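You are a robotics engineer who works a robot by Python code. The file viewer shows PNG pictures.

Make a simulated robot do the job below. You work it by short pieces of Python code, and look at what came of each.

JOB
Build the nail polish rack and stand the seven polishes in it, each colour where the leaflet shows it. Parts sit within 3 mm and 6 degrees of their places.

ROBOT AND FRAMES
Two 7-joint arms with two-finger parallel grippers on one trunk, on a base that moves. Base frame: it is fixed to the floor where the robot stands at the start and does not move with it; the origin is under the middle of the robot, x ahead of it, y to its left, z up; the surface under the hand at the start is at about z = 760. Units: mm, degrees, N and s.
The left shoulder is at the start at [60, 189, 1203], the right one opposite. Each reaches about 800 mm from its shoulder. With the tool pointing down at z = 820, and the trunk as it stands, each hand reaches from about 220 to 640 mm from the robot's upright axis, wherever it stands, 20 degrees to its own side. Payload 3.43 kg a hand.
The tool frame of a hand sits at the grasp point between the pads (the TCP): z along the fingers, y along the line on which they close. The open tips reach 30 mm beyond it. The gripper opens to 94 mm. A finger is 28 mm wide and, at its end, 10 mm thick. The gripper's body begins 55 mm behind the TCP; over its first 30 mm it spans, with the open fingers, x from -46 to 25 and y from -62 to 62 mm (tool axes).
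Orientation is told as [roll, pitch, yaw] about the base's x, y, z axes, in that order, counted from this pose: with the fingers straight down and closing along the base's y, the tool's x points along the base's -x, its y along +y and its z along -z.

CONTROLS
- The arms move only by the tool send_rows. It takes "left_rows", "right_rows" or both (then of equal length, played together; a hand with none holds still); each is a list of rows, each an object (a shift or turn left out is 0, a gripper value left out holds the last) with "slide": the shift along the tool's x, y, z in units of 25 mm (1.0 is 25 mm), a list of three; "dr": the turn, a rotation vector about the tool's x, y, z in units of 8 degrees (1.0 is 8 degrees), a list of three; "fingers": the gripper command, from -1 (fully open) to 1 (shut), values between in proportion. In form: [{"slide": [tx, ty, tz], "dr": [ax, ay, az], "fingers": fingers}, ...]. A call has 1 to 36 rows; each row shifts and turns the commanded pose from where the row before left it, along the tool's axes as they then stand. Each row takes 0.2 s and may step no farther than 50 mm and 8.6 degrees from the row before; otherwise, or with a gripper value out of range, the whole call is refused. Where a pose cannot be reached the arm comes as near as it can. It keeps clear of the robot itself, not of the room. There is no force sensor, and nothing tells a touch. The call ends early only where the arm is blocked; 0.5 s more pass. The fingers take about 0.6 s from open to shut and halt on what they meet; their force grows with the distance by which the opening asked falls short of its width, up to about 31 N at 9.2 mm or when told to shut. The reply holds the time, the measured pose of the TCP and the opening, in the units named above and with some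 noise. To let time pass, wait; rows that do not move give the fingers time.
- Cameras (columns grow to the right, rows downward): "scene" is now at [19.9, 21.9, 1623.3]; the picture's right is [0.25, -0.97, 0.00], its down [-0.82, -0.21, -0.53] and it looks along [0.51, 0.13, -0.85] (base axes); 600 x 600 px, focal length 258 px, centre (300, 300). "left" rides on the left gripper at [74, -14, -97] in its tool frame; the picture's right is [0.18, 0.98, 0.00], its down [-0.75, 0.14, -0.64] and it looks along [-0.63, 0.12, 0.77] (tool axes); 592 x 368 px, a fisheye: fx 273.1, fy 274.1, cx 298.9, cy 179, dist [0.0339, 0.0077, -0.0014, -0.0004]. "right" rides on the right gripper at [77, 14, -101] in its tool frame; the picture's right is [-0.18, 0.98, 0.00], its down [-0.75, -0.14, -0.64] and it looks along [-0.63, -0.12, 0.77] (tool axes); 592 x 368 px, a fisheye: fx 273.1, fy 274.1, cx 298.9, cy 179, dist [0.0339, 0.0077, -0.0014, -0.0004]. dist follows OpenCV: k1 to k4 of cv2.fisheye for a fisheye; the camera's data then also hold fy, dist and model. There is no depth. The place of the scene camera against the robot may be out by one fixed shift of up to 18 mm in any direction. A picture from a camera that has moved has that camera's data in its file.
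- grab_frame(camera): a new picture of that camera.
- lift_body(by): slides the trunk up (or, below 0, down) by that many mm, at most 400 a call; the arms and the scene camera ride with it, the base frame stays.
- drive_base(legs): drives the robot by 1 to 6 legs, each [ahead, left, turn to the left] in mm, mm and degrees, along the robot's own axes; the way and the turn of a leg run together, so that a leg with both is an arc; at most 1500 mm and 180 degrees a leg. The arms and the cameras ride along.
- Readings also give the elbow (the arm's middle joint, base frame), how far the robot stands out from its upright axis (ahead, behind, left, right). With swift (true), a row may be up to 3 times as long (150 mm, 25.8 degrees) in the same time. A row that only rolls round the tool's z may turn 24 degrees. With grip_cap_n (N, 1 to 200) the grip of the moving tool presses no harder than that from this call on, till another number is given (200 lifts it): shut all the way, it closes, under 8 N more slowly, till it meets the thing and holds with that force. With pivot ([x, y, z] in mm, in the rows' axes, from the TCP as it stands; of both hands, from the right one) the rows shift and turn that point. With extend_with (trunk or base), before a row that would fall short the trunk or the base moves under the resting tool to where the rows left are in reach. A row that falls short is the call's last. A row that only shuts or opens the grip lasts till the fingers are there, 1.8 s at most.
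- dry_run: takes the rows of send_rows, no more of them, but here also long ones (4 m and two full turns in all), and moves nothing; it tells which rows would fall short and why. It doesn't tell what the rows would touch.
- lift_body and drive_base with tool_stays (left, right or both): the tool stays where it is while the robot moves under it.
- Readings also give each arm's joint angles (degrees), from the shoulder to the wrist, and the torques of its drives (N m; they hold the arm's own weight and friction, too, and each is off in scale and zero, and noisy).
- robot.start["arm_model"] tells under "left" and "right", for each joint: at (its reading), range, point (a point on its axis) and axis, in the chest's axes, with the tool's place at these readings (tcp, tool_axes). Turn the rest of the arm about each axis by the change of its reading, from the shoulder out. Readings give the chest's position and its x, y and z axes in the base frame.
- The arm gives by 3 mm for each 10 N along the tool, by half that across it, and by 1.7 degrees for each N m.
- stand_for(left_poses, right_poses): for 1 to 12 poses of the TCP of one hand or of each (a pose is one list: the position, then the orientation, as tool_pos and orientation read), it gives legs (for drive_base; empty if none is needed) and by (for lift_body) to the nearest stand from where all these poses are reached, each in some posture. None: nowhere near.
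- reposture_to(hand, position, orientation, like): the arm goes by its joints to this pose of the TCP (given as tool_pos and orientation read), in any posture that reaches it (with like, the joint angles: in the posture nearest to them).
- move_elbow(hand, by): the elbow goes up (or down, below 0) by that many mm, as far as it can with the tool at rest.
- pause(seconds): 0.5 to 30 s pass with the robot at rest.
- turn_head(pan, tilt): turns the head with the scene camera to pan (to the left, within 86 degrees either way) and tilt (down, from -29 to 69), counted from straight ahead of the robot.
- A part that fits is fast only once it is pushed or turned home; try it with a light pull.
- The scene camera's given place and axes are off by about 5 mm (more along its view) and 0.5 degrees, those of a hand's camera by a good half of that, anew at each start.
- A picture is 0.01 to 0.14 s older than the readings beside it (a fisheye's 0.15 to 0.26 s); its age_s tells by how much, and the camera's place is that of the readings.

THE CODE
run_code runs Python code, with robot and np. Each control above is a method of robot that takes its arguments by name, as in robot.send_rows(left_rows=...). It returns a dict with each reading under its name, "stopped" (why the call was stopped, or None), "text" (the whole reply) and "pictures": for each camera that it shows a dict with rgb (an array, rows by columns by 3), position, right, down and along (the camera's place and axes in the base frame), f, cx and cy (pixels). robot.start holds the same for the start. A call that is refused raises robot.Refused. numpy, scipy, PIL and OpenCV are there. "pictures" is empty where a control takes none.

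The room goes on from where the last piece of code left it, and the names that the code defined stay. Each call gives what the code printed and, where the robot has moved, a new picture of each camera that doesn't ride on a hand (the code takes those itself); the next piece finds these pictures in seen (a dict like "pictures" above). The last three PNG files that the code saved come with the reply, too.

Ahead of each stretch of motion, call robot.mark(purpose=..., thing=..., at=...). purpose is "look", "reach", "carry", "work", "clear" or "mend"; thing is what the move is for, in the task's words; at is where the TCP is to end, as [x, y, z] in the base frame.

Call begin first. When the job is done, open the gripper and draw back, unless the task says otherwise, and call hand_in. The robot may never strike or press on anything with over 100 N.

Request:
begin()

```text
The code runs in /workdir/runs/start0.
t: 0.0
left_tool_pos: [358.1, 429.5, 1066.4]
left_orientation: [0.0, 0.0, 0.0]
left_finger_gap: 94.0
left_joint angles: [38.8, 17.2, 23.5, 97.7, 0.0, 41.5, -38.8]
left_joint torques: [0.97, -12.05, -10.59, -4.71, -0.02, 0.15, 0.15]
left_elbow: [197.0, 304.3, 1453.3]
right_tool_pos: [348.3, -39.9, 1015.6]
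right_orientation: [-0.2, 0.1, 0.0]
right_finger_gap: 94.2
right_joint angles: [-27.3, 17.5, 23.3, 114.4, 0.0, 24.7, 27.3]
right_joint torques: [0.34, -10.87, -7.88, -2.35, 0.08, 0.15, -0.01]
right_elbow: [218.5, -106.8, 1452.2]
trunk travel left (down, up): [-775.0, 215.0]
robot x, y, heading: [1.1, 2.1, 0.2]
stands out: [414.0, 230.0, 492.0, 276.0]
chest position: [1.1, 1.8, 1202.4]
chest axes: [[1.0, 0.0, -0.0012], [0.0, 1.0, -0.0011], [0.0012, 0.0011, 1.0]]
head pan, tilt: [14.5, 57.9]
at 0 s; pictures: scene
```

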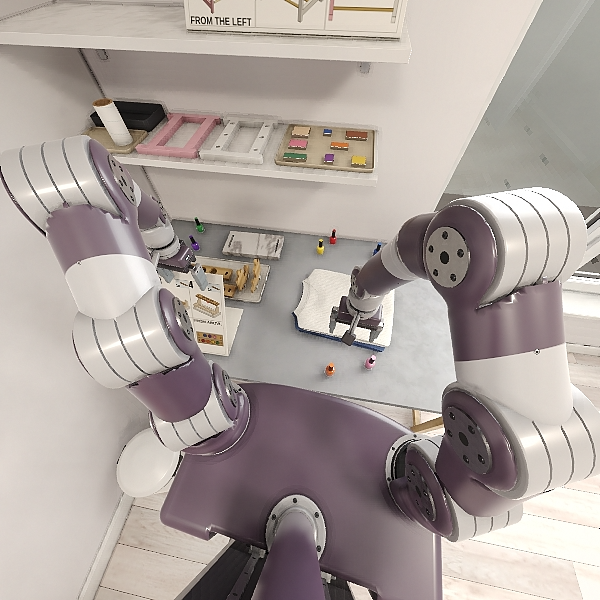

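```python
from PIL import Image
import cv2, os, json
print(robot.start.keys())
print(robot.start['text'])
print(robot.start['arm_model'])
def save(p,name,scale=1,crop=None):
    im=Image.fromarray(p['rgb'] if isinstance(p,dict) else p)
    if crop: im=im.crop(crop)
    if scale!=1: im=im.resize((int(im.width*scale),int(im.height*scale)),Image.BICUBIC)
    im.save(name)
s=robot.start['pictures']['scene']
print({k:v for k,v in s.items() if k!='rgb'})
L=robot.grab_frame(camera='left'); R=robot.grab_frame(camera='right')
print(L['text'])
l0=L['pictures']['left']; r0=R['pictures']['right']
print({k:v for k,v in l0.items() if k!='rgb'})
print({k:v for k,v in r0.items() if k!='rgb'})
save(l0,'l0.png',2); save(r0,'r0.png',2); save(s,'s0.png',4,(140,190,440,400))
```

```text
dict_keys(['stopped', 'text', 't', 'left_tool_pos', 'left_orientation', 'left_finger_gap', 'left_joint angles', 'left_joint torques', 'left_elbow', 'right_tool_pos', 'right_orientation', 'right_finger_gap', 'right_joint angles', 'right_joint torques', 'right_elbow', 'trunk travel left (down, up)', 'robot x, y, heading', 'stands out', 'chest position', 'chest axes', 'head pan, tilt', 'pictures', 'arm_model'])
t: 0.0
left_tool_pos: [358.1, 429.5, 1066.4]
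left_orientation: [0.0, 0.0, 0.0]
left_finger_gap: 94.0
left_joint angles: [38.8, 17.2, 23.5, 97.7, 0.0, 41.5, -38.8]
left_joint torques: [0.97, -12.05, -10.59, -4.71, -0.02, 0.15, 0.15]
left_elbow: [197.0, 304.3, 1453.3]
right_tool_pos: [348.3, -39.9, 1015.6]
right_orientation: [-0.2, 0.1, 0.0]
right_finger_gap: 94.2
right_joint angles: [-27.3, 17.5, 23.3, 114.4, 0.0, 24.7, 27.3]
right_joint torques: [0.34, -10.87, -7.88, -2.35, 0.08, 0.15, -0.01]
right_elbow: [218.5, -106.8, 1452.2]
trunk travel left (down, up): [-775.0, 215.0]
robot x, y, heading: [1.1, 2.1, 0.2]
stands out: [414.0, 230.0, 492.0, 276.0]
chest position: [1.1, 1.8, 1202.4]
chest axes: [[1.0, 0.0, -0.0012], [0.0, 1.0, -0.0011], [0.0012, 0.0011, 1.0]]
head pan, tilt: [14.5, 57.9]
{'left': {'at': [38.84, 17.23, 23.55, 97.74, 0.0, 41.47, -38.84], 'range': [[-129.0, 129.0], [-18.0, 155.0], [-26.0, 95.0], [2.0, 147.0], [-164.0, 164.0], [-115.0, 55.0], [-172.0, 172.0]], 'point': [[58.7, 187.6, -99.3], [58.5, 187.5, 0.7], [95.0, 216.8, 152.4], [196.1, 298.2, 250.2], [261.0, 350.5, 208.5], [356.1, 427.1, 70.9], [356.2, 427.2, 0.9]], 'axis': [[-0.0012, -0.0011, 1.0], [-0.6271, 0.7789, 0.0001], [-0.6271, 0.7789, 0.0001], [-0.6271, 0.7789, 0.0001], [-0.5169, -0.4163, 0.748], [-0.6271, 0.7789, 0.0001], [-0.0015, -0.0014, 1.0]], 'slides': [False, False, False, False, False, False, False], 'tcp': [356.4, 427.3, -134.1], 'tool_axes': [[-1.0, 0.0, -0.0015], [0.0, 1.0, 0.0014], [0.0015, 0.0014, -1.0]]}, 'right': {'at': [-27.32, 17.49, 23.35, 114.41, 0.0, 24.74, 27.32], 'range': [[-129.0, 129.0], [-18.0, 155.0], [-26.0, 95.0], [2.0, 147.0], [-164.0, 164.0], [-115.0, 55.0], [-172.0, 172.0]], 'point': [[58.7, -190.1, -99.7], [58.5, -190.2, 0.3], [100.8, -168.4, 151.8], [216.2, -108.9, 249.4], [276.4, -77.7, 185.4], [345.1,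 -42.2, 18.5], [345.2, -42.1, -51.5]], 'axis': [[0.0012, 0.0011, -1.0], [-0.4589, 0.8885, 0.0004], [-0.4589, 0.8885, 0.0004], [-0.4589, 0.8885, 0.0004], [0.3731, 0.1932, -0.9075], [-0.459, 0.8884, 0.0004], [0.0014, 0.0012, -1.0]], 'slides': [False, False, False, False, False, False, False], 'tcp': [345.3, -41.9, -186.5], 'tool_axes': [[-1.0, 0.0, -0.0014], [0.0, 1.0, 0.0012], [0.0014, 0.0012, -1.0]]}}
{'position': array([  19.9,   21.9, 1623.3]), 'right': array([ 2.500e-01, -9.682e-01,  8.000e-04]), 'down': array([-0.8206, -0.2123, -0.5307]), 'along': array([ 0.514 ,  0.132 , -0.8476]), 'f': 258.4, 'cx': 300.0, 'cy': 300.0, 'age_s': 0.025}
taken
{'position': array([ 284.6,  415.1, 1164. ]), 'right': array([-1.837e-01,  9.830e-01, -7.000e-04]), 'down': array([0.7543, 0.1415, 0.6411]), 'along': array([ 0.6303,  0.1172, -0.7675]), 'f': 273.1, 'cx': 298.9, 'cy': 179.0, 'fy': 274.1, 'dist': array([ 0.0339,  0.0077, -0.0014, -0.0004]), 'model': 'fisheye', 'age_s': 0.201}
{'position': array([ 271.1,  -23.9, 1116.9]), 'right': array([ 0.183 ,  0.9831, -0.0015]), 'down': array([ 0.7547, -0.1396,  0.641 ]), 'along': array([ 0.63  , -0.1183, -0.7675]), 'f': 273.1, 'cx': 298.9, 'cy': 179.0, 'fy': 274.1, 'dist': array([ 0.0339,  0.0077, -0.0014, -0.0004]), 'model': 'fisheye', 'age_s': 0.204}
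at 0 s; pictures: l0.png, r0.png, s0.png
```

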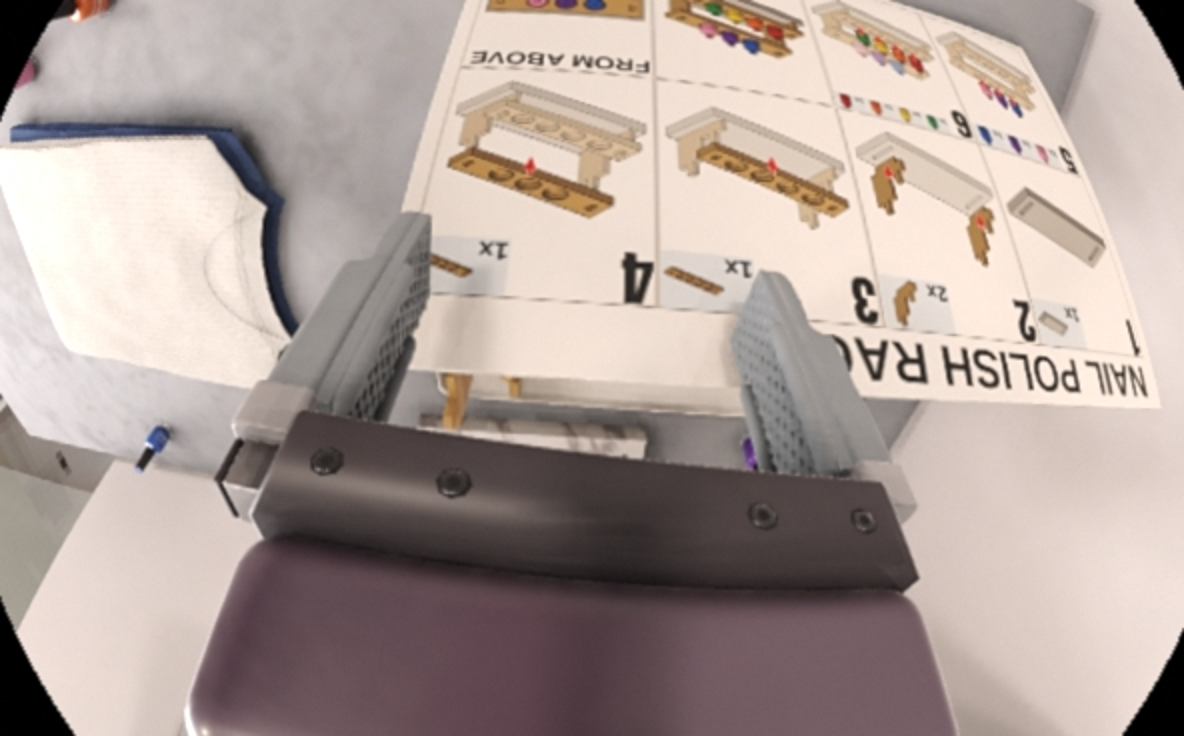

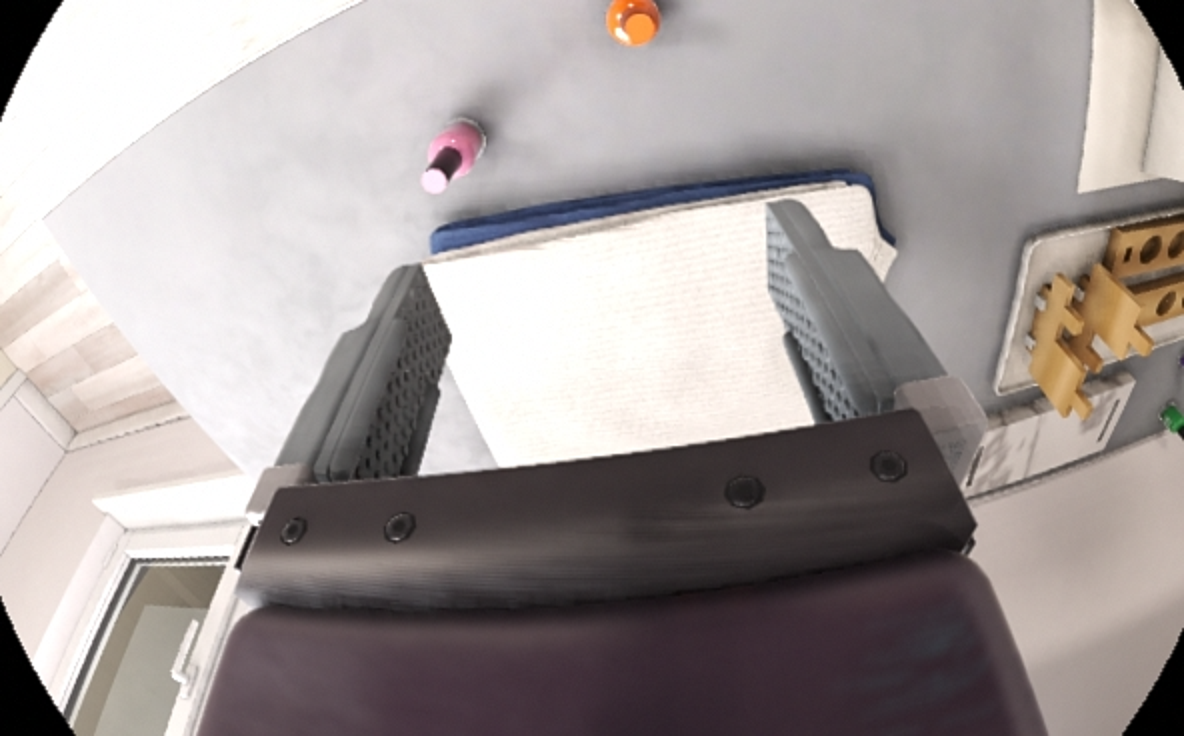

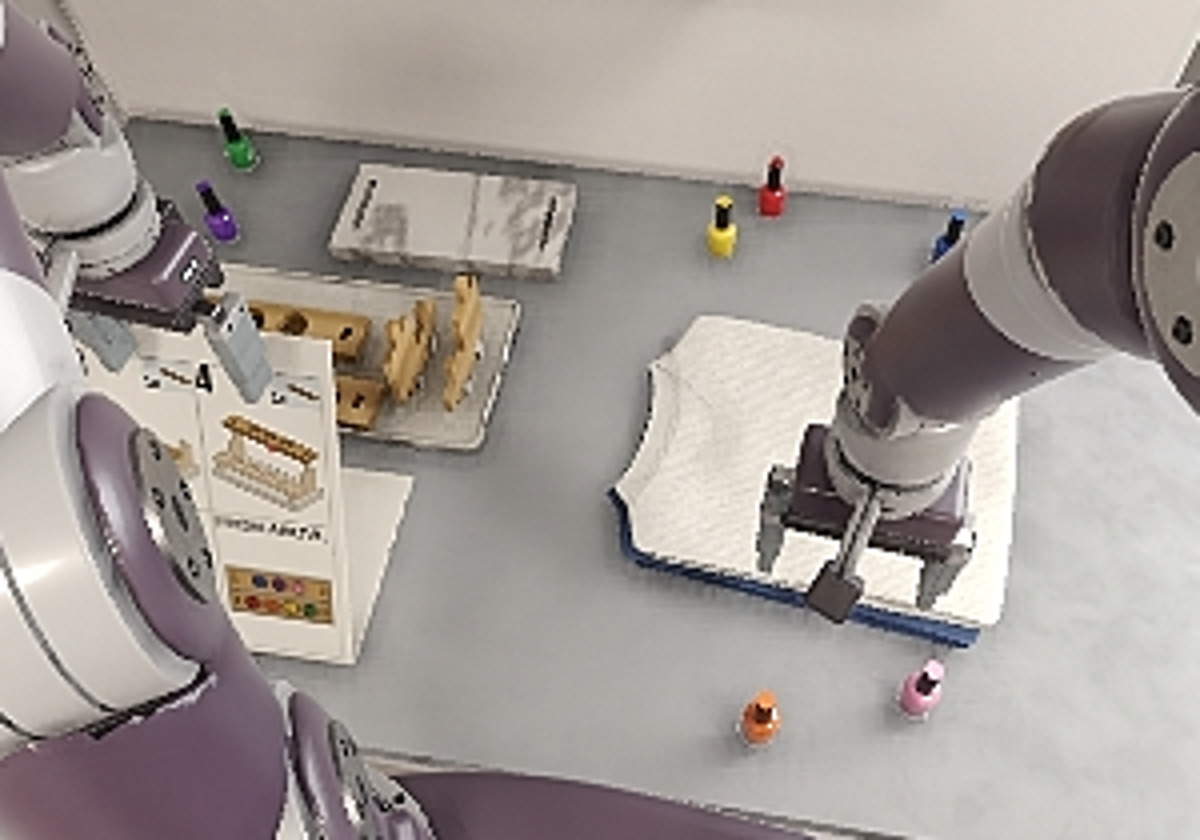

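```python
from scipy.spatial.transform import Rotation as Rot
def ray(p,u,v):
    x=(u-p['cx'])/p['f']; y=(v-p['cy'])/p.get('fy',p['f'])
    if p.get('model')=='fisheye':
        td=np.hypot(x,y); k=p['dist']; t=td
        for _ in range(20):
            t=td/(1+k[0]*t**2+k[1]*t**4+k[2]*t**6+k[3]*t**8)
        s=np.sin(t)/max(td,1e-9)
        d=x*s*p['right']+y*s*p['down']+np.cos(t)*p['along']
    else:
        d=x*p['right']+y*p['down']+p['along']
    return d/np.linalg.norm(d)
def onz(p,u,v,z):
    d=ray(p,u,v); return p['position']+d*(z-p['position'][2])/d[2]
def proj(p,P):
    P=np.asarray(P,float); q=P-p['position']
    X=q@p['right'];Y=q@p['down'];Z=q@p['along']
    if p.get('model')=='fisheye':
        r=np.hypot(X,Y); t=np.arctan2(r,Z); k=p['dist']
        td=t*(1+k[0]*t**2+k[1]*t**4+k[2]*t**6+k[3]*t**8)
        s=td/np.maximum(r,1e-9)
        return np.stack([p['cx']+p['f']*X*s,p['cy']+p['fy']*Y*s],-1)
    return np.stack([p['cx']+p['f']*X/Z,p['cy']+p['f']*Y/Z],-1)
def tri(obs):
    A=np.zeros((3,3));b=np.zeros(3);rs=[]
    for p,u,v in obs:
        d=ray(p,u,v);M=np.eye(3)-np.outer(d,d);A+=M;b+=M@p['position'];rs.append((M,p['position']))
    X=np.linalg.solve(A,b)
    return X.round(1),[round(float(np.linalg.norm(M@(X-o))),1) for M,o in rs]
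def warp(p,O,U,V,w,h,interp=cv2.INTER_CUBIC):
    i,j=np.meshgrid(np.arange(w),np.arange(h))
    P=np.asarray(O,float)+i[...,None]*np.asarray(U,float)+j[...,None]*np.asarray(V,float)
    uv=proj(p,P).astype(np.float32)
    return cv2.remap(p['rgb'],uv[...,0],uv[...,1],interp)
def pinview(p,u,v,f,w,h,up=(0,0,1)):
    a=ray(p,u,v); r=np.cross(a,up); r/=np.linalg.norm(r); d=np.cross(a,r)
    img=warp(p,p['position']+a*f-r*w/2-d*h/2,r,d,w,h)
    return dict(rgb=img,position=p['position'],right=r,down=d,along=a,f=f,cx=w/2,cy=h/2)
v=pinview(l0,400,70,1000,1500,1100,up=(1,0,0.5)); save(v,'a.png')
for n,(u,vv) in dict(green=(240,160),purple=(224,232),yellow=(721,250),red=(772,208),blue=(945,256),orange=(760,730),pink=(919,705),b1=(360,166),b2=(577,184),b3=(560,262),b4=(330,245),tray1=(520,301),tray2=(480,448),lf1=(412,478),lf2=(354,663),tb1=(128,118),tb2=(985,210),tf=(360,750)).items():
    print(n,onz(s,140+u/4,190+vv/4,770).round())
save(s,'s1.png',3,(0,0,450,260))
```

```text
green [795. 706. 770.]
purple [686. 672. 770.]
yellow [799. 130. 770.]
red [875.  88. 770.]
blue [ 852. -109.  770.]
orange [288. -12. 770.]
pink [ 342. -138.  770.]
b1 [821. 566. 770.]
b2 [856. 312. 770.]
b3 [737. 297. 770.]
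b4 [698. 550. 770.]
tray1 [674. 322. 770.]
tray2 [490. 303. 770.]
lf1 [442. 354. 770.]
lf2 [257. 336. 770.]
tb1 [827. 869. 770.]
tb2 [ 933. -147.  770.]
tf [190. 302. 770.]
at 0 s; pictures: a.png, s1.png
```

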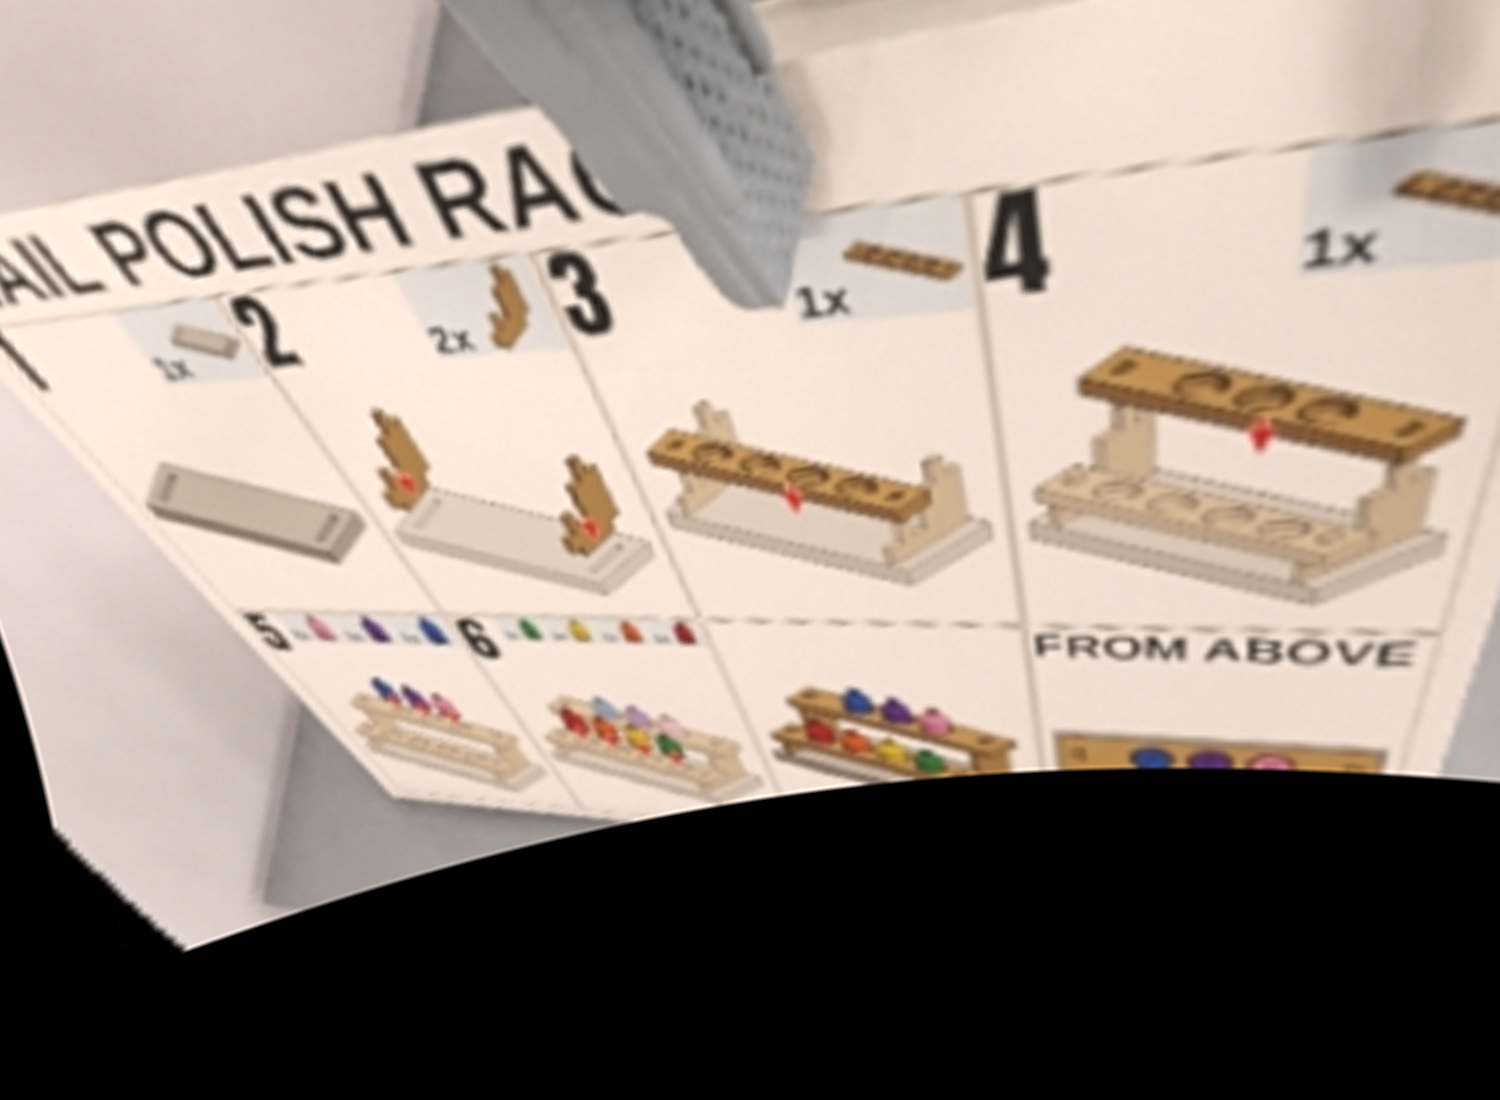

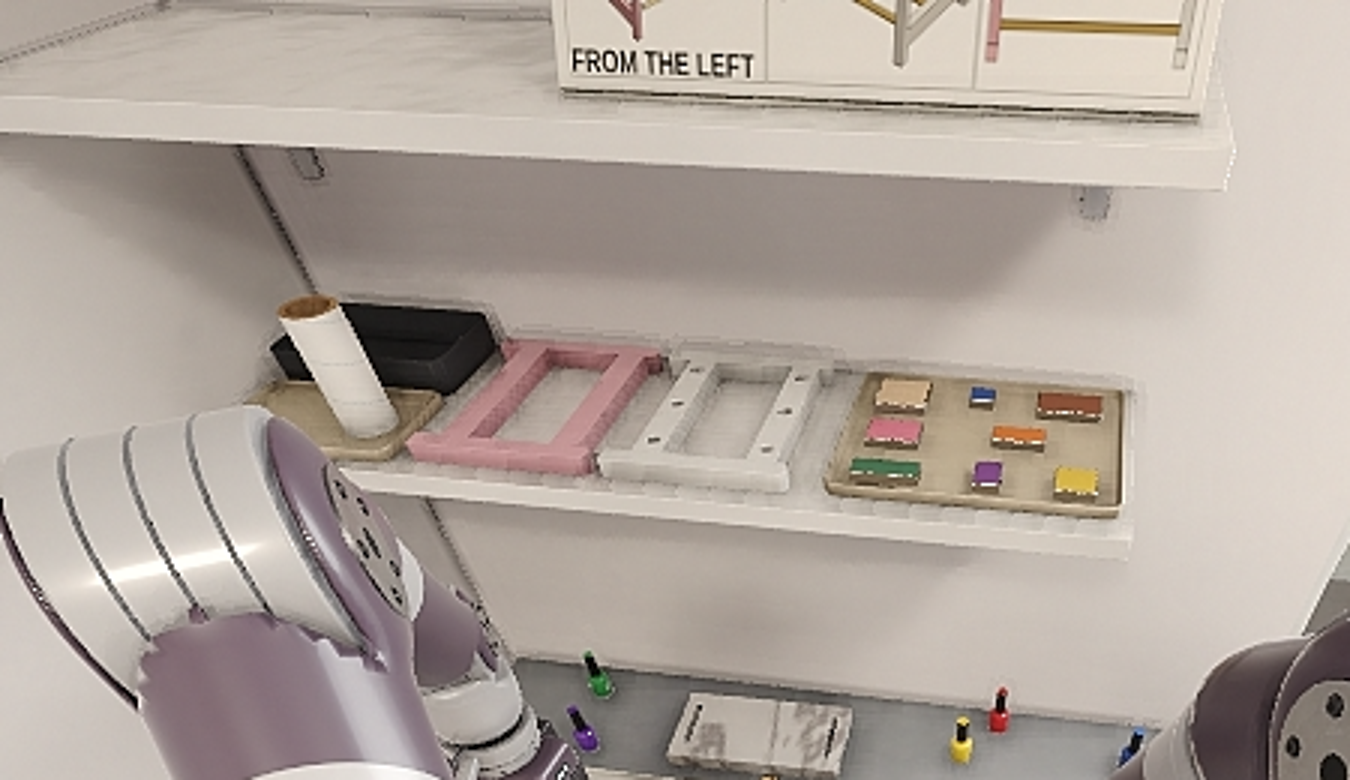

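```python
def S(u,v): return (140+u/4,190+v/4)
A=onz(s,*S(128,118),760);B=onz(s,*S(985,212),760);print(A,B)
t=(B-A)/np.linalg.norm(B-A); n=np.array([-t[1],t[0],0]);print(t,n,np.degrees(np.arctan2(n[1],n[0])), n@A)
def onplane(p,u,v,n,d):
    r=ray(p,u,v); return p['position']+r*(d-n@p['position'])/(n@r)
for nm,(u,v) in dict(lowback=(1135,382),upback=(170,5),corner=(240,148),corner2=(310,290)).items():
    print(nm,onplane(s,u/3,v/3,n,n@A).round())
zl=onplane(s,1135/3,382/3,n,n@A)[2]
for u,v in [(1130,527),(1130,535),(340,470)]:
    X=onz(s,u/3,v/3,zl);print(X.round(),n@X)
save(s,'s1.png',6,(240,90,400,210))
save(s,'s2.png',8,(170,210,300,320))
vv=pinview(r0,540,160,1400,1100,1100,up=(0,0,1)); save(vv,'a.png')
```

```text
[836.58502052 878.973211   760.        ] [ 940.1736732  -148.73403211  760.        ]
[ 0.10028771 -0.99495848  0.        ] [0.99495848 0.10028771 0.        ] 5.755738464189018 920.5175719856916
lowback [ 925.    6. 1232.]
upback [ 836.  880. 1466.]
corner [ 836.  886. 1375.]
corner2 [ 835.  893. 1261.]
[ 670.  -13. 1232.] 665.5316582524375
[ 659.  -14. 1232.] 653.9655276677846
[ 578.  693. 1232.] 644.2031800860403
at 0 s; pictures: s1.png, s2.png, a.png
```

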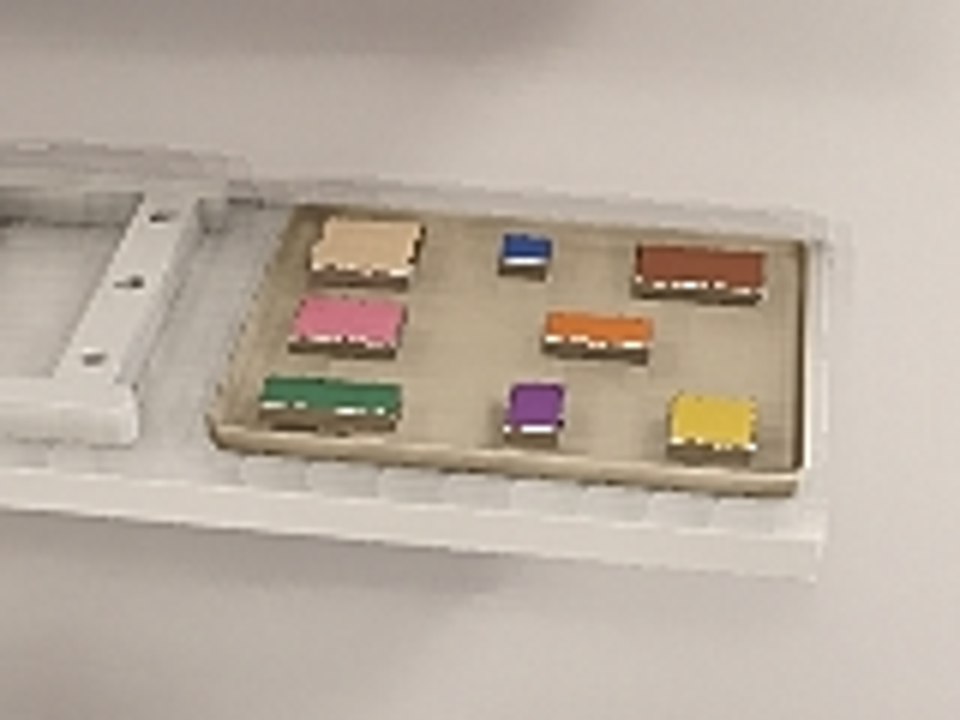

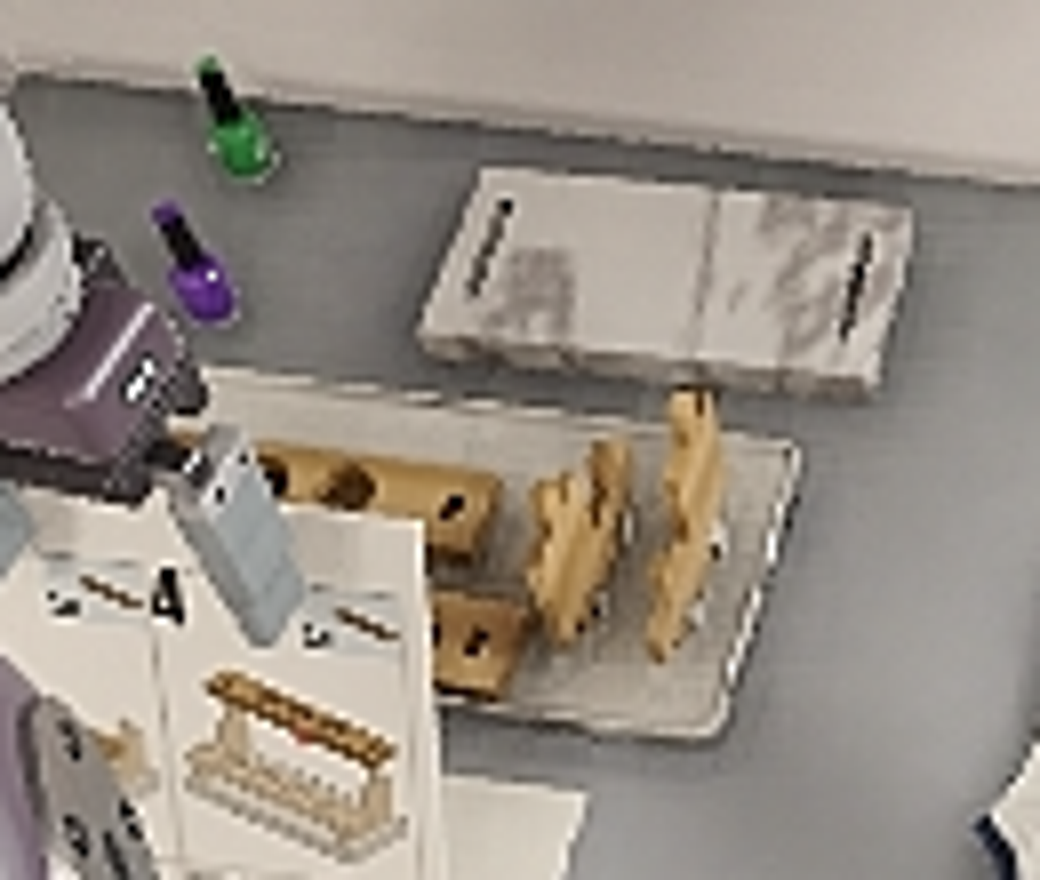

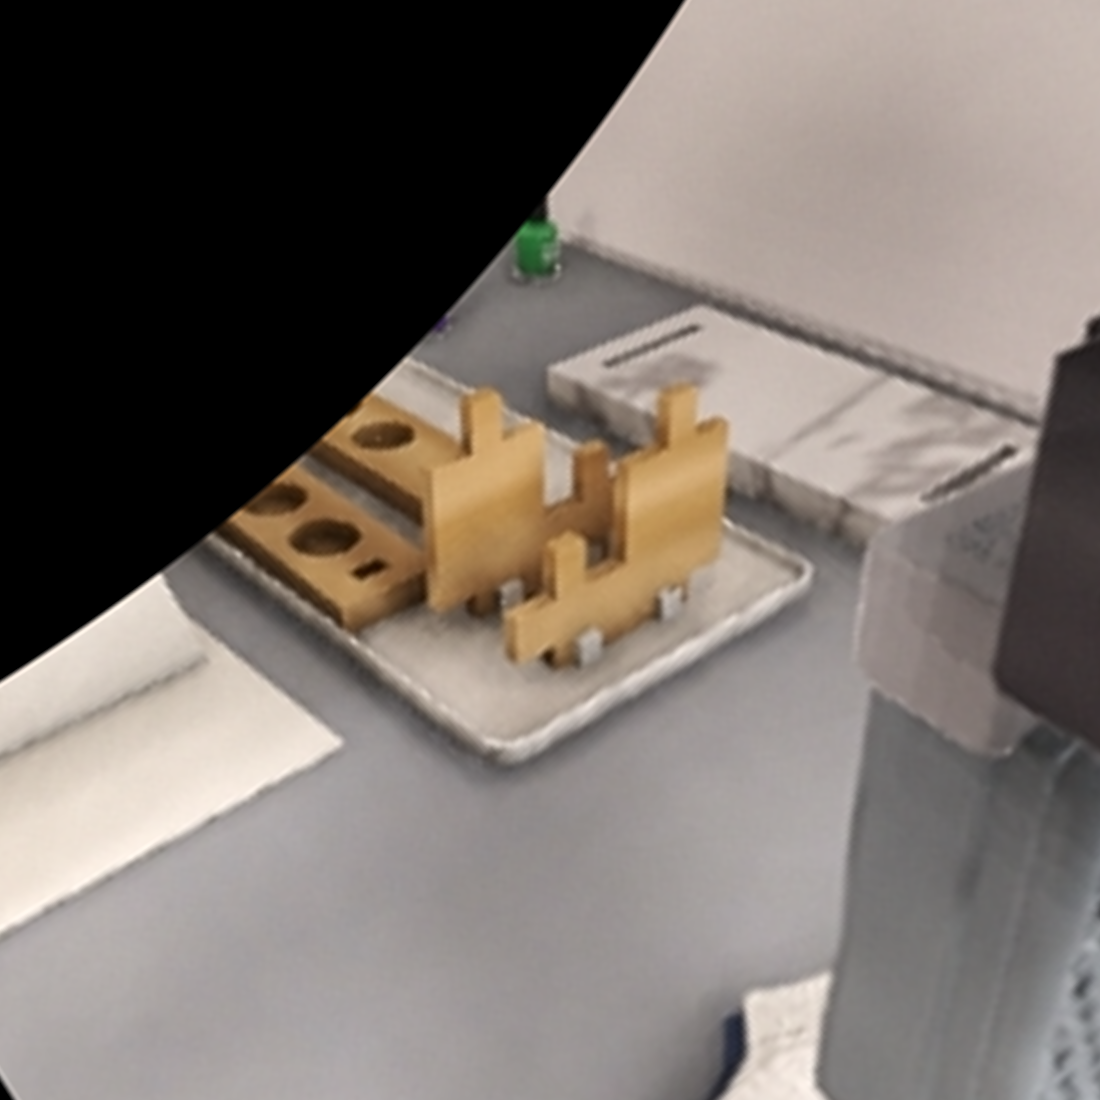

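```python
save(s,'s1.png',3,(80,340,560,600))
for nm,(u,v,z) in dict(te1=(240,380,760),te2=(440,412,760),te3=(340,394,760),chestfront=(300,388,1100),chestf2=(250,383,1100),chestf3=(380,410,1100),neck=(295,525,1100),cl=(163,518,1100),cr=(440,540,1100)).items():
    X=onz(s,u,v,z);print(nm,X.round(),round(n@X))
save(s,'s2.png',8,(150,250,260,380))
save(l0,'a.png',4,(190,0,592,230))
```

```text
te1 [192. 270. 760.] 218
te2 [ 255. -366.  760.] 217
te3 [231. -57. 760.] 224
chestfront [ 139.   52. 1100.] 144
chestf2 [ 124.  151. 1100.] 138
chestf3 [ 138. -104. 1100.] 127
neck [ -62.    8. 1100.] -61
cl [-106.  210. 1100.] -84
cr [ -24. -208. 1100.] -45
at 0 s; pictures: s1.png, s2.png, a.png
```

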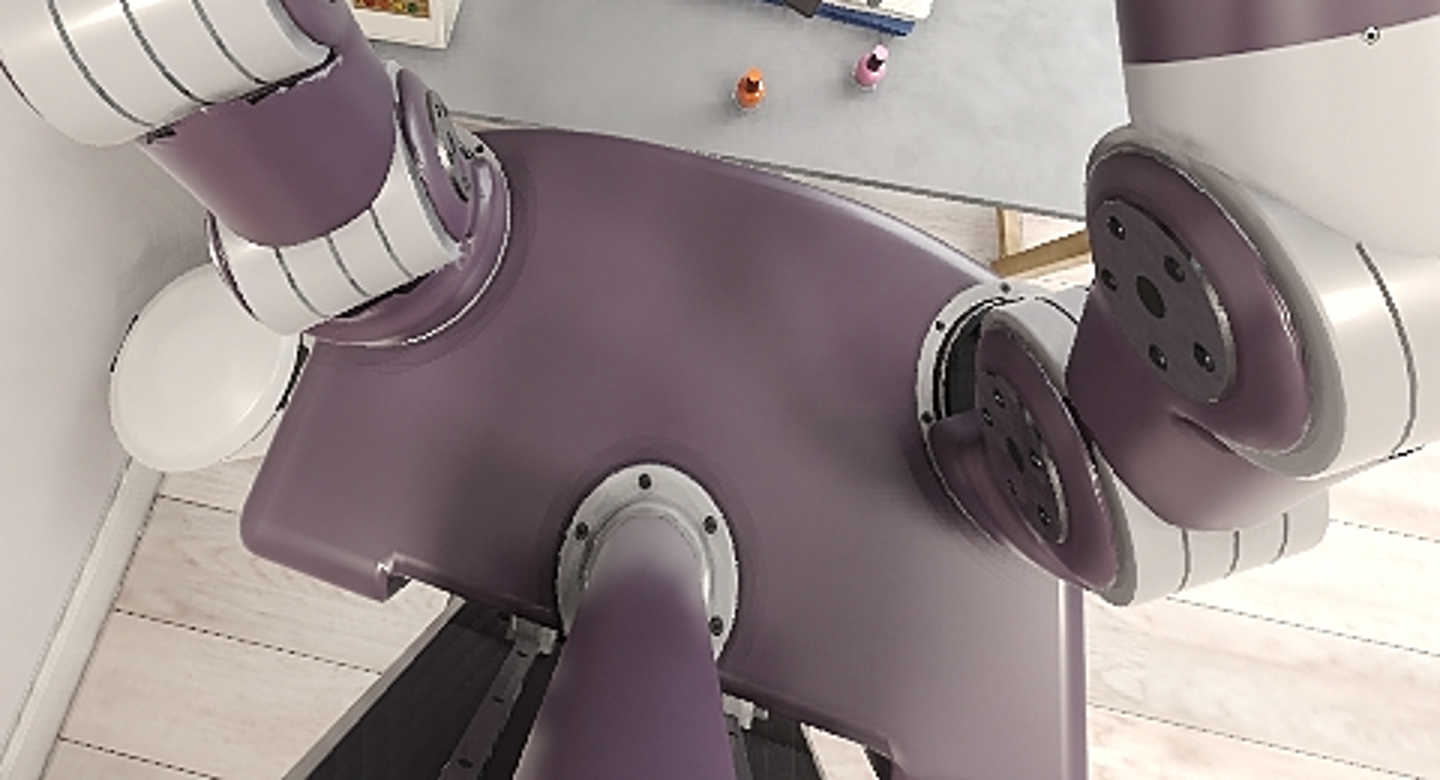

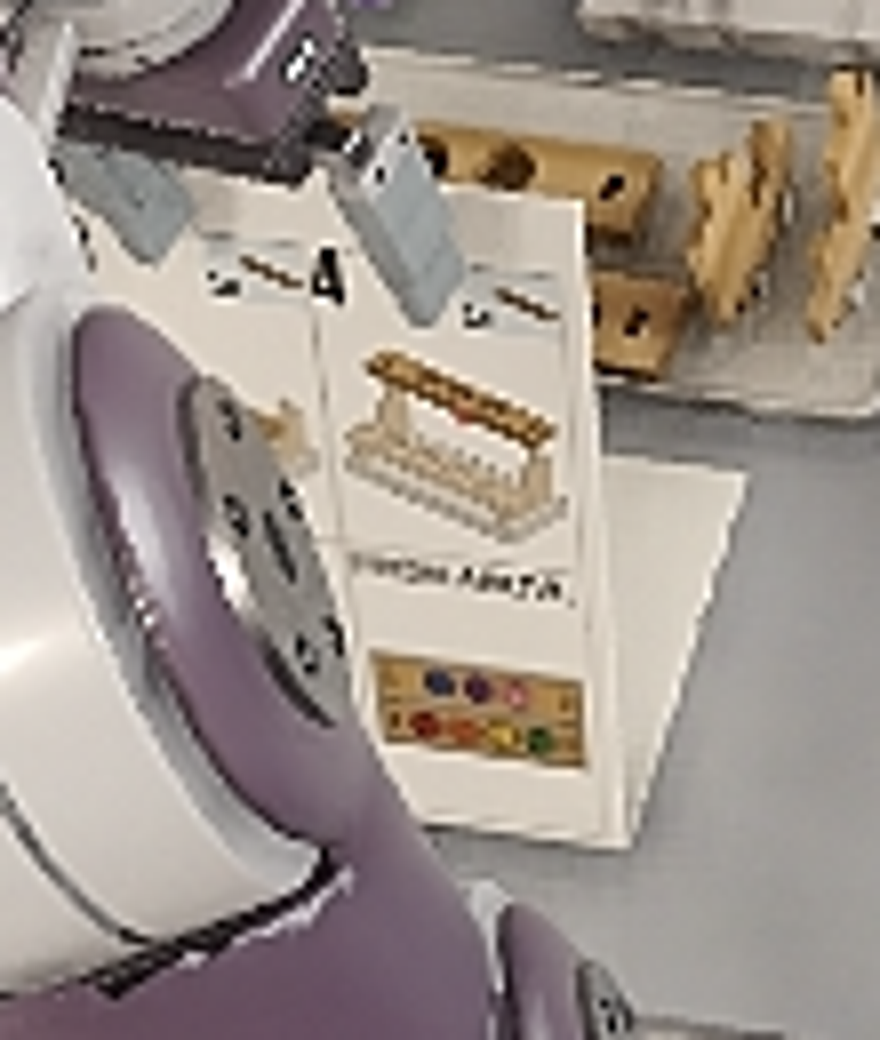

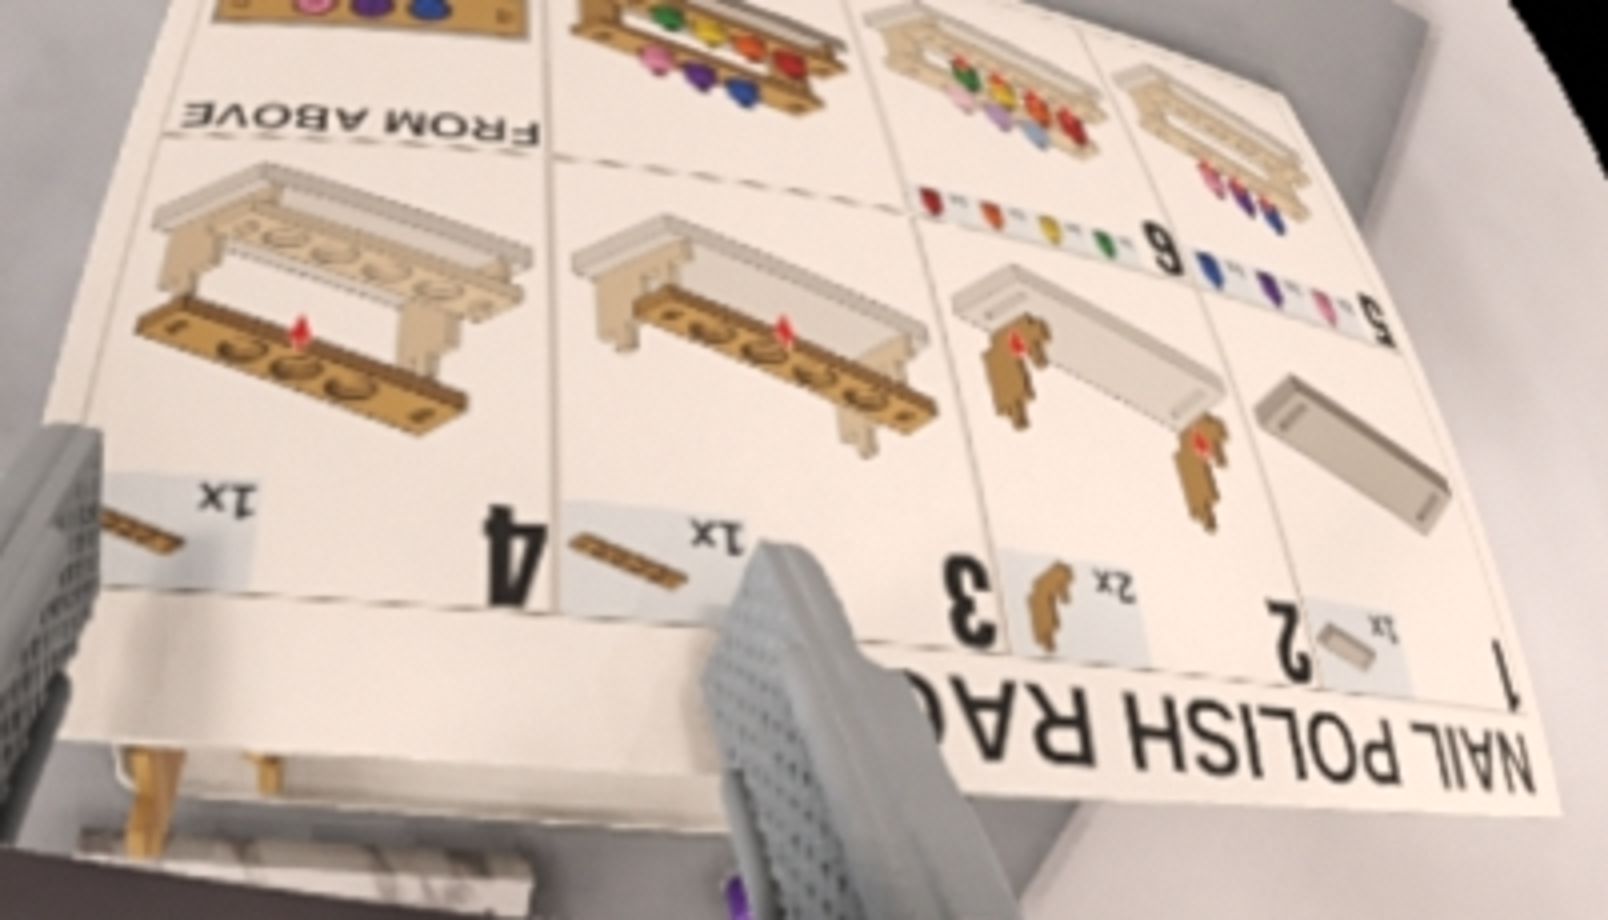

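```python
def cs(u,v,x0,y0,k): return (x0+u/k-0.5,y0+v/k-0.5)
pts=[]
for a_,b_ in [((328,275),(512,555)),((465,415),(301,330)),((440,682),(428,6)),((517,693),(313,2)),((335,543),(552,156)),((575,568),(165,133))]:
    X,e=tri([(s,*cs(*a_,150,250,8)),(l0,*cs(*b_,190,0,4))]);pts.append(X);print(X,e,round(n@X))
pts=np.array(pts);c=pts.mean(0);nn=np.linalg.svd(pts-c)[2][2];print(nn)
print('top right',onplane(s,*cs(583,203,150,250,8),nn,nn@c).round())
print('bot right',onplane(s,*cs(612,840,150,250,8),nn,nn@c).round())
print('top left',onplane(l0,*cs(1560,815,190,0,4),nn,nn@c).round())
print('top mid',onplane(l0,*cs(400,760,190,0,4),nn,nn@c).round())
print('bot left',onplane(l0,*cs(1285,95,190,0,4),nn,nn@c).round())
# vv pinhole of r0
for nm,a_,b_ in [('tabR',(697,393),(678,385)),('slotR_far',(868,237),(1015,450)),('slotL_near',(472,297),(605,365)),('slotL_far',(507,200),(700,327)),('baseFL',(418,332),(548,372)),('baseBL',(482,168),(706,305)),('boardslot',(0,0),(370,568)),('traycorner',(800,447),(810,570))]:
    if a_[0]:
        X,e=tri([(s,*cs(*a_,170,210,8)),(vv,*b_)]);print(nm,X,e,round(n@X))
print(onz(vv,342,743,762), onz(s,*cs(747,475,150,250,8),762))
```

```text
[ 372.6  444.6 1005.6] [3.9, 3.9] 415
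[360.9 402.3 945. ] [5.4, 5.4] 399
[297.3 419.4 824.1] [7.6, 7.6] 338
[301.1 386.4 824.3] [7.8, 7.8] 338
[323.  456.  886.4] [8.8, 8.8] 367
[334.3 359.4 887.9] [6.2, 6.2] 369
[ 0.9027413   0.13027415 -0.40998389]
top right [ 403.  350. 1034.]
bot right [268. 358. 739.]
top left [ 360.  692. 1048.]
top mid [ 395.  430. 1041.]
bot left [235. 732. 786.]
tabR [610.3 344.3 875.4] [1.1, 1.1] 642
slotR_far [818.1 327.6 784.8] [2.1, 2.1] 847
slotL_near [719.4 526.3 784. ] [0.9, 0.9] 769
slotL_far [798.1 537.4 781.6] [2.5, 2.5] 848
baseFL [695.  548.6 777.4] [2.4, 2.4] 747
baseBL [822.2 561.5 780.5] [4.6, 4.6] 874
traycorner [670.8 321.4 775.2] [1.6, 1.6] 700
[455.52974425 357.18526011 762.        ] [448.10889692 358.81009913 762.        ]
at 0 s; pictures: none, as the robot has not moved
```

```python
R0=np.diag([-1.,1,-1])
def rpy2R(o): return Rot.from_euler('xyz',o,degrees=True).as_matrix()@R0
def R2rpy(R): return Rot.from_matrix(R@R0.T).as_euler('xyz',degrees=True)
def Rz(a): return Rot.from_euler('z',a,degrees=True).as_matrix()
def Ry(a): return Rot.from_euler('y',a,degrees=True).as_matrix()
def Rx(a): return Rot.from_euler('x',a,degrees=True).as_matrix()
TY=5.76
TR=Rz(TY)
def T2B(p): return TR@np.asarray(p,float)
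def B2T(p): return np.asarray(p,float)@TR
def pose(p,R): return [float(x) for x in list(p)+list(R2rpy(R))]
for nm,ps in dict(
  vert=[pose(T2B([840,349,890]),Rz(TY)@R0)],
  tilt=[pose(T2B([840,349,890]),Rz(TY)@Ry(-30)@R0)],
  green=[pose(T2B([870,628,820]),Rz(40)@Ry(-35)@R0)],
  far=[pose(T2B([1000,100,890]),Rz(TY)@R0)],
  far2=[pose(T2B([880,100,890]),Rz(TY)@R0)],
  far3=[pose(T2B([1100,100,890]),Rz(TY)@R0)],
  ).items():
    r=robot.stand_for(left_poses=ps);print(nm,r['text'])
print(r)
```

```text
vert legs: [[225.0, 75.0, 0.0], [0.0, 0.0, -15.0]]
by: -100.0
tilt legs: [[225.0, 75.0, 0.0]]
by: 0.0
green legs: [[225.0, 225.0, 0.0]]
by: -400.0
far legs: None
by: None
far2 legs: [[225.0, 0.0, 0.0], [0.0, 0.0, -15.0]]
by: -100.0
far3 legs: None
by: None
{'stopped': None, 'text': 'legs: None\nby: None', 'legs': None, 'by': None, 'pictures': {}}
at 0 s; pictures: scene
```

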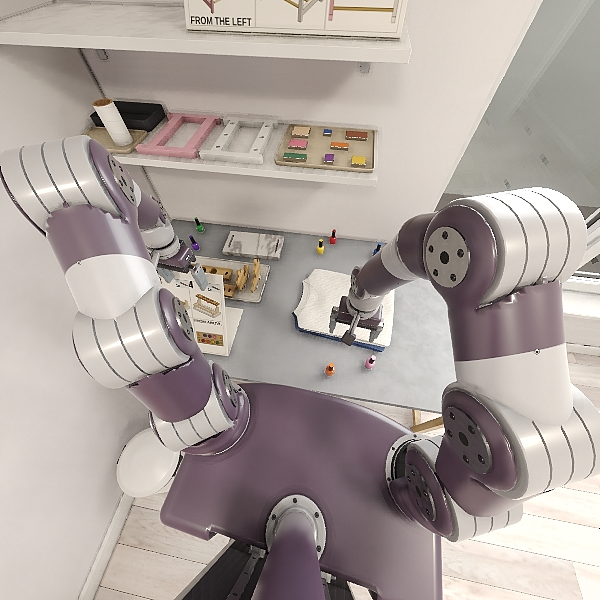

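```python
AM=robot.start['arm_model']
def rotm(ax,a):
    ax=ax/np.linalg.norm(ax);K=np.array([[0,-ax[2],ax[1]],[ax[2],0,-ax[0]],[-ax[1],ax[0],0]]);return np.eye(3)+np.sin(a)*K+(1-np.cos(a))*K@K
AMn={h:dict(at=np.array(AM[h]['at']),pt=np.array(AM[h]['point']),ax=np.array(AM[h]['axis']),tcp=np.array(AM[h]['tcp']),R=np.array(AM[h]['tool_axes']).T,rg=np.array(AM[h]['range'])) for h in AM}
def fk(h,q,cp,cR):
    m=AMn[h];R=np.eye(3);t=np.zeros(3);P=[];Ax=[]
    dq=np.radians(np.asarray(q)-m['at'])
    for i in range(7):
        P.append(R@m['pt'][i]+t);Ax.append(R@m['ax'][i])
        Ri=rotm(m['ax'][i],dq[i]);t=t+R@(m['pt'][i]-Ri@m['pt'][i]);R=R@Ri
    P=np.array(P)@cR.T+cp;Ax=np.array(Ax)@cR.T
    return cR@(R@m['tcp']+t)+cp,cR@R@m['R'],P,Ax
st=robot.start
cp=np.array(st['chest position']);cR=np.array(st['chest axes']).T
im=cv2.resize(s['rgb'],None,fx=2.5,fy=2.5,interpolation=cv2.INTER_CUBIC)
for h in('left','right'):
    p,R,P,Ax=fk(h,st[h+'_joint angles'],cp,cR);print(p.round(1),P.round())
    for X,r in zip(list(P)+[p],[80,60,60,55,45,40,40,10]):
        uv=(proj(s,X)+.5)*2.5;Z=(X-s['position'])@s['along']
        cv2.circle(im,tuple(int(a) for a in uv),3,(255,0,0),-1)
        d=(X-s['position']);d/=np.linalg.norm(d);e1=np.cross(d,[0,0,1]);e1/=np.linalg.norm(e1);e2=np.cross(d,e1)
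        a=np.linspace(0,2*np.pi,40)[:,None]
        cv2.polylines(im,[((proj(s,X+r*(np.cos(a)*e1+np.sin(a)*e2))+.5)*2.5).astype(np.int32)],True,(0,255,0),1)
Image.fromarray(im).save('a.png')
```

```text
[ 357.9  429.  1068. ] [[  60.  189. 1103.]
 [  60.  189. 1203.]
 [  96.  219. 1354.]
 [ 197.  300. 1452.]
 [ 262.  352. 1411.]
 [ 358.  429. 1273.]
 [ 358.  429. 1203.]]
[ 346.7  -40.2 1015.7] [[  60. -188. 1103.]
 [  60. -188. 1203.]
 [ 102. -166. 1354.]
 [ 218. -107. 1452.]
 [ 278.  -76. 1388.]
 [ 346.  -40. 1221.]
 [ 347.  -40. 1151.]]
at 0 s; pictures: a.png
```

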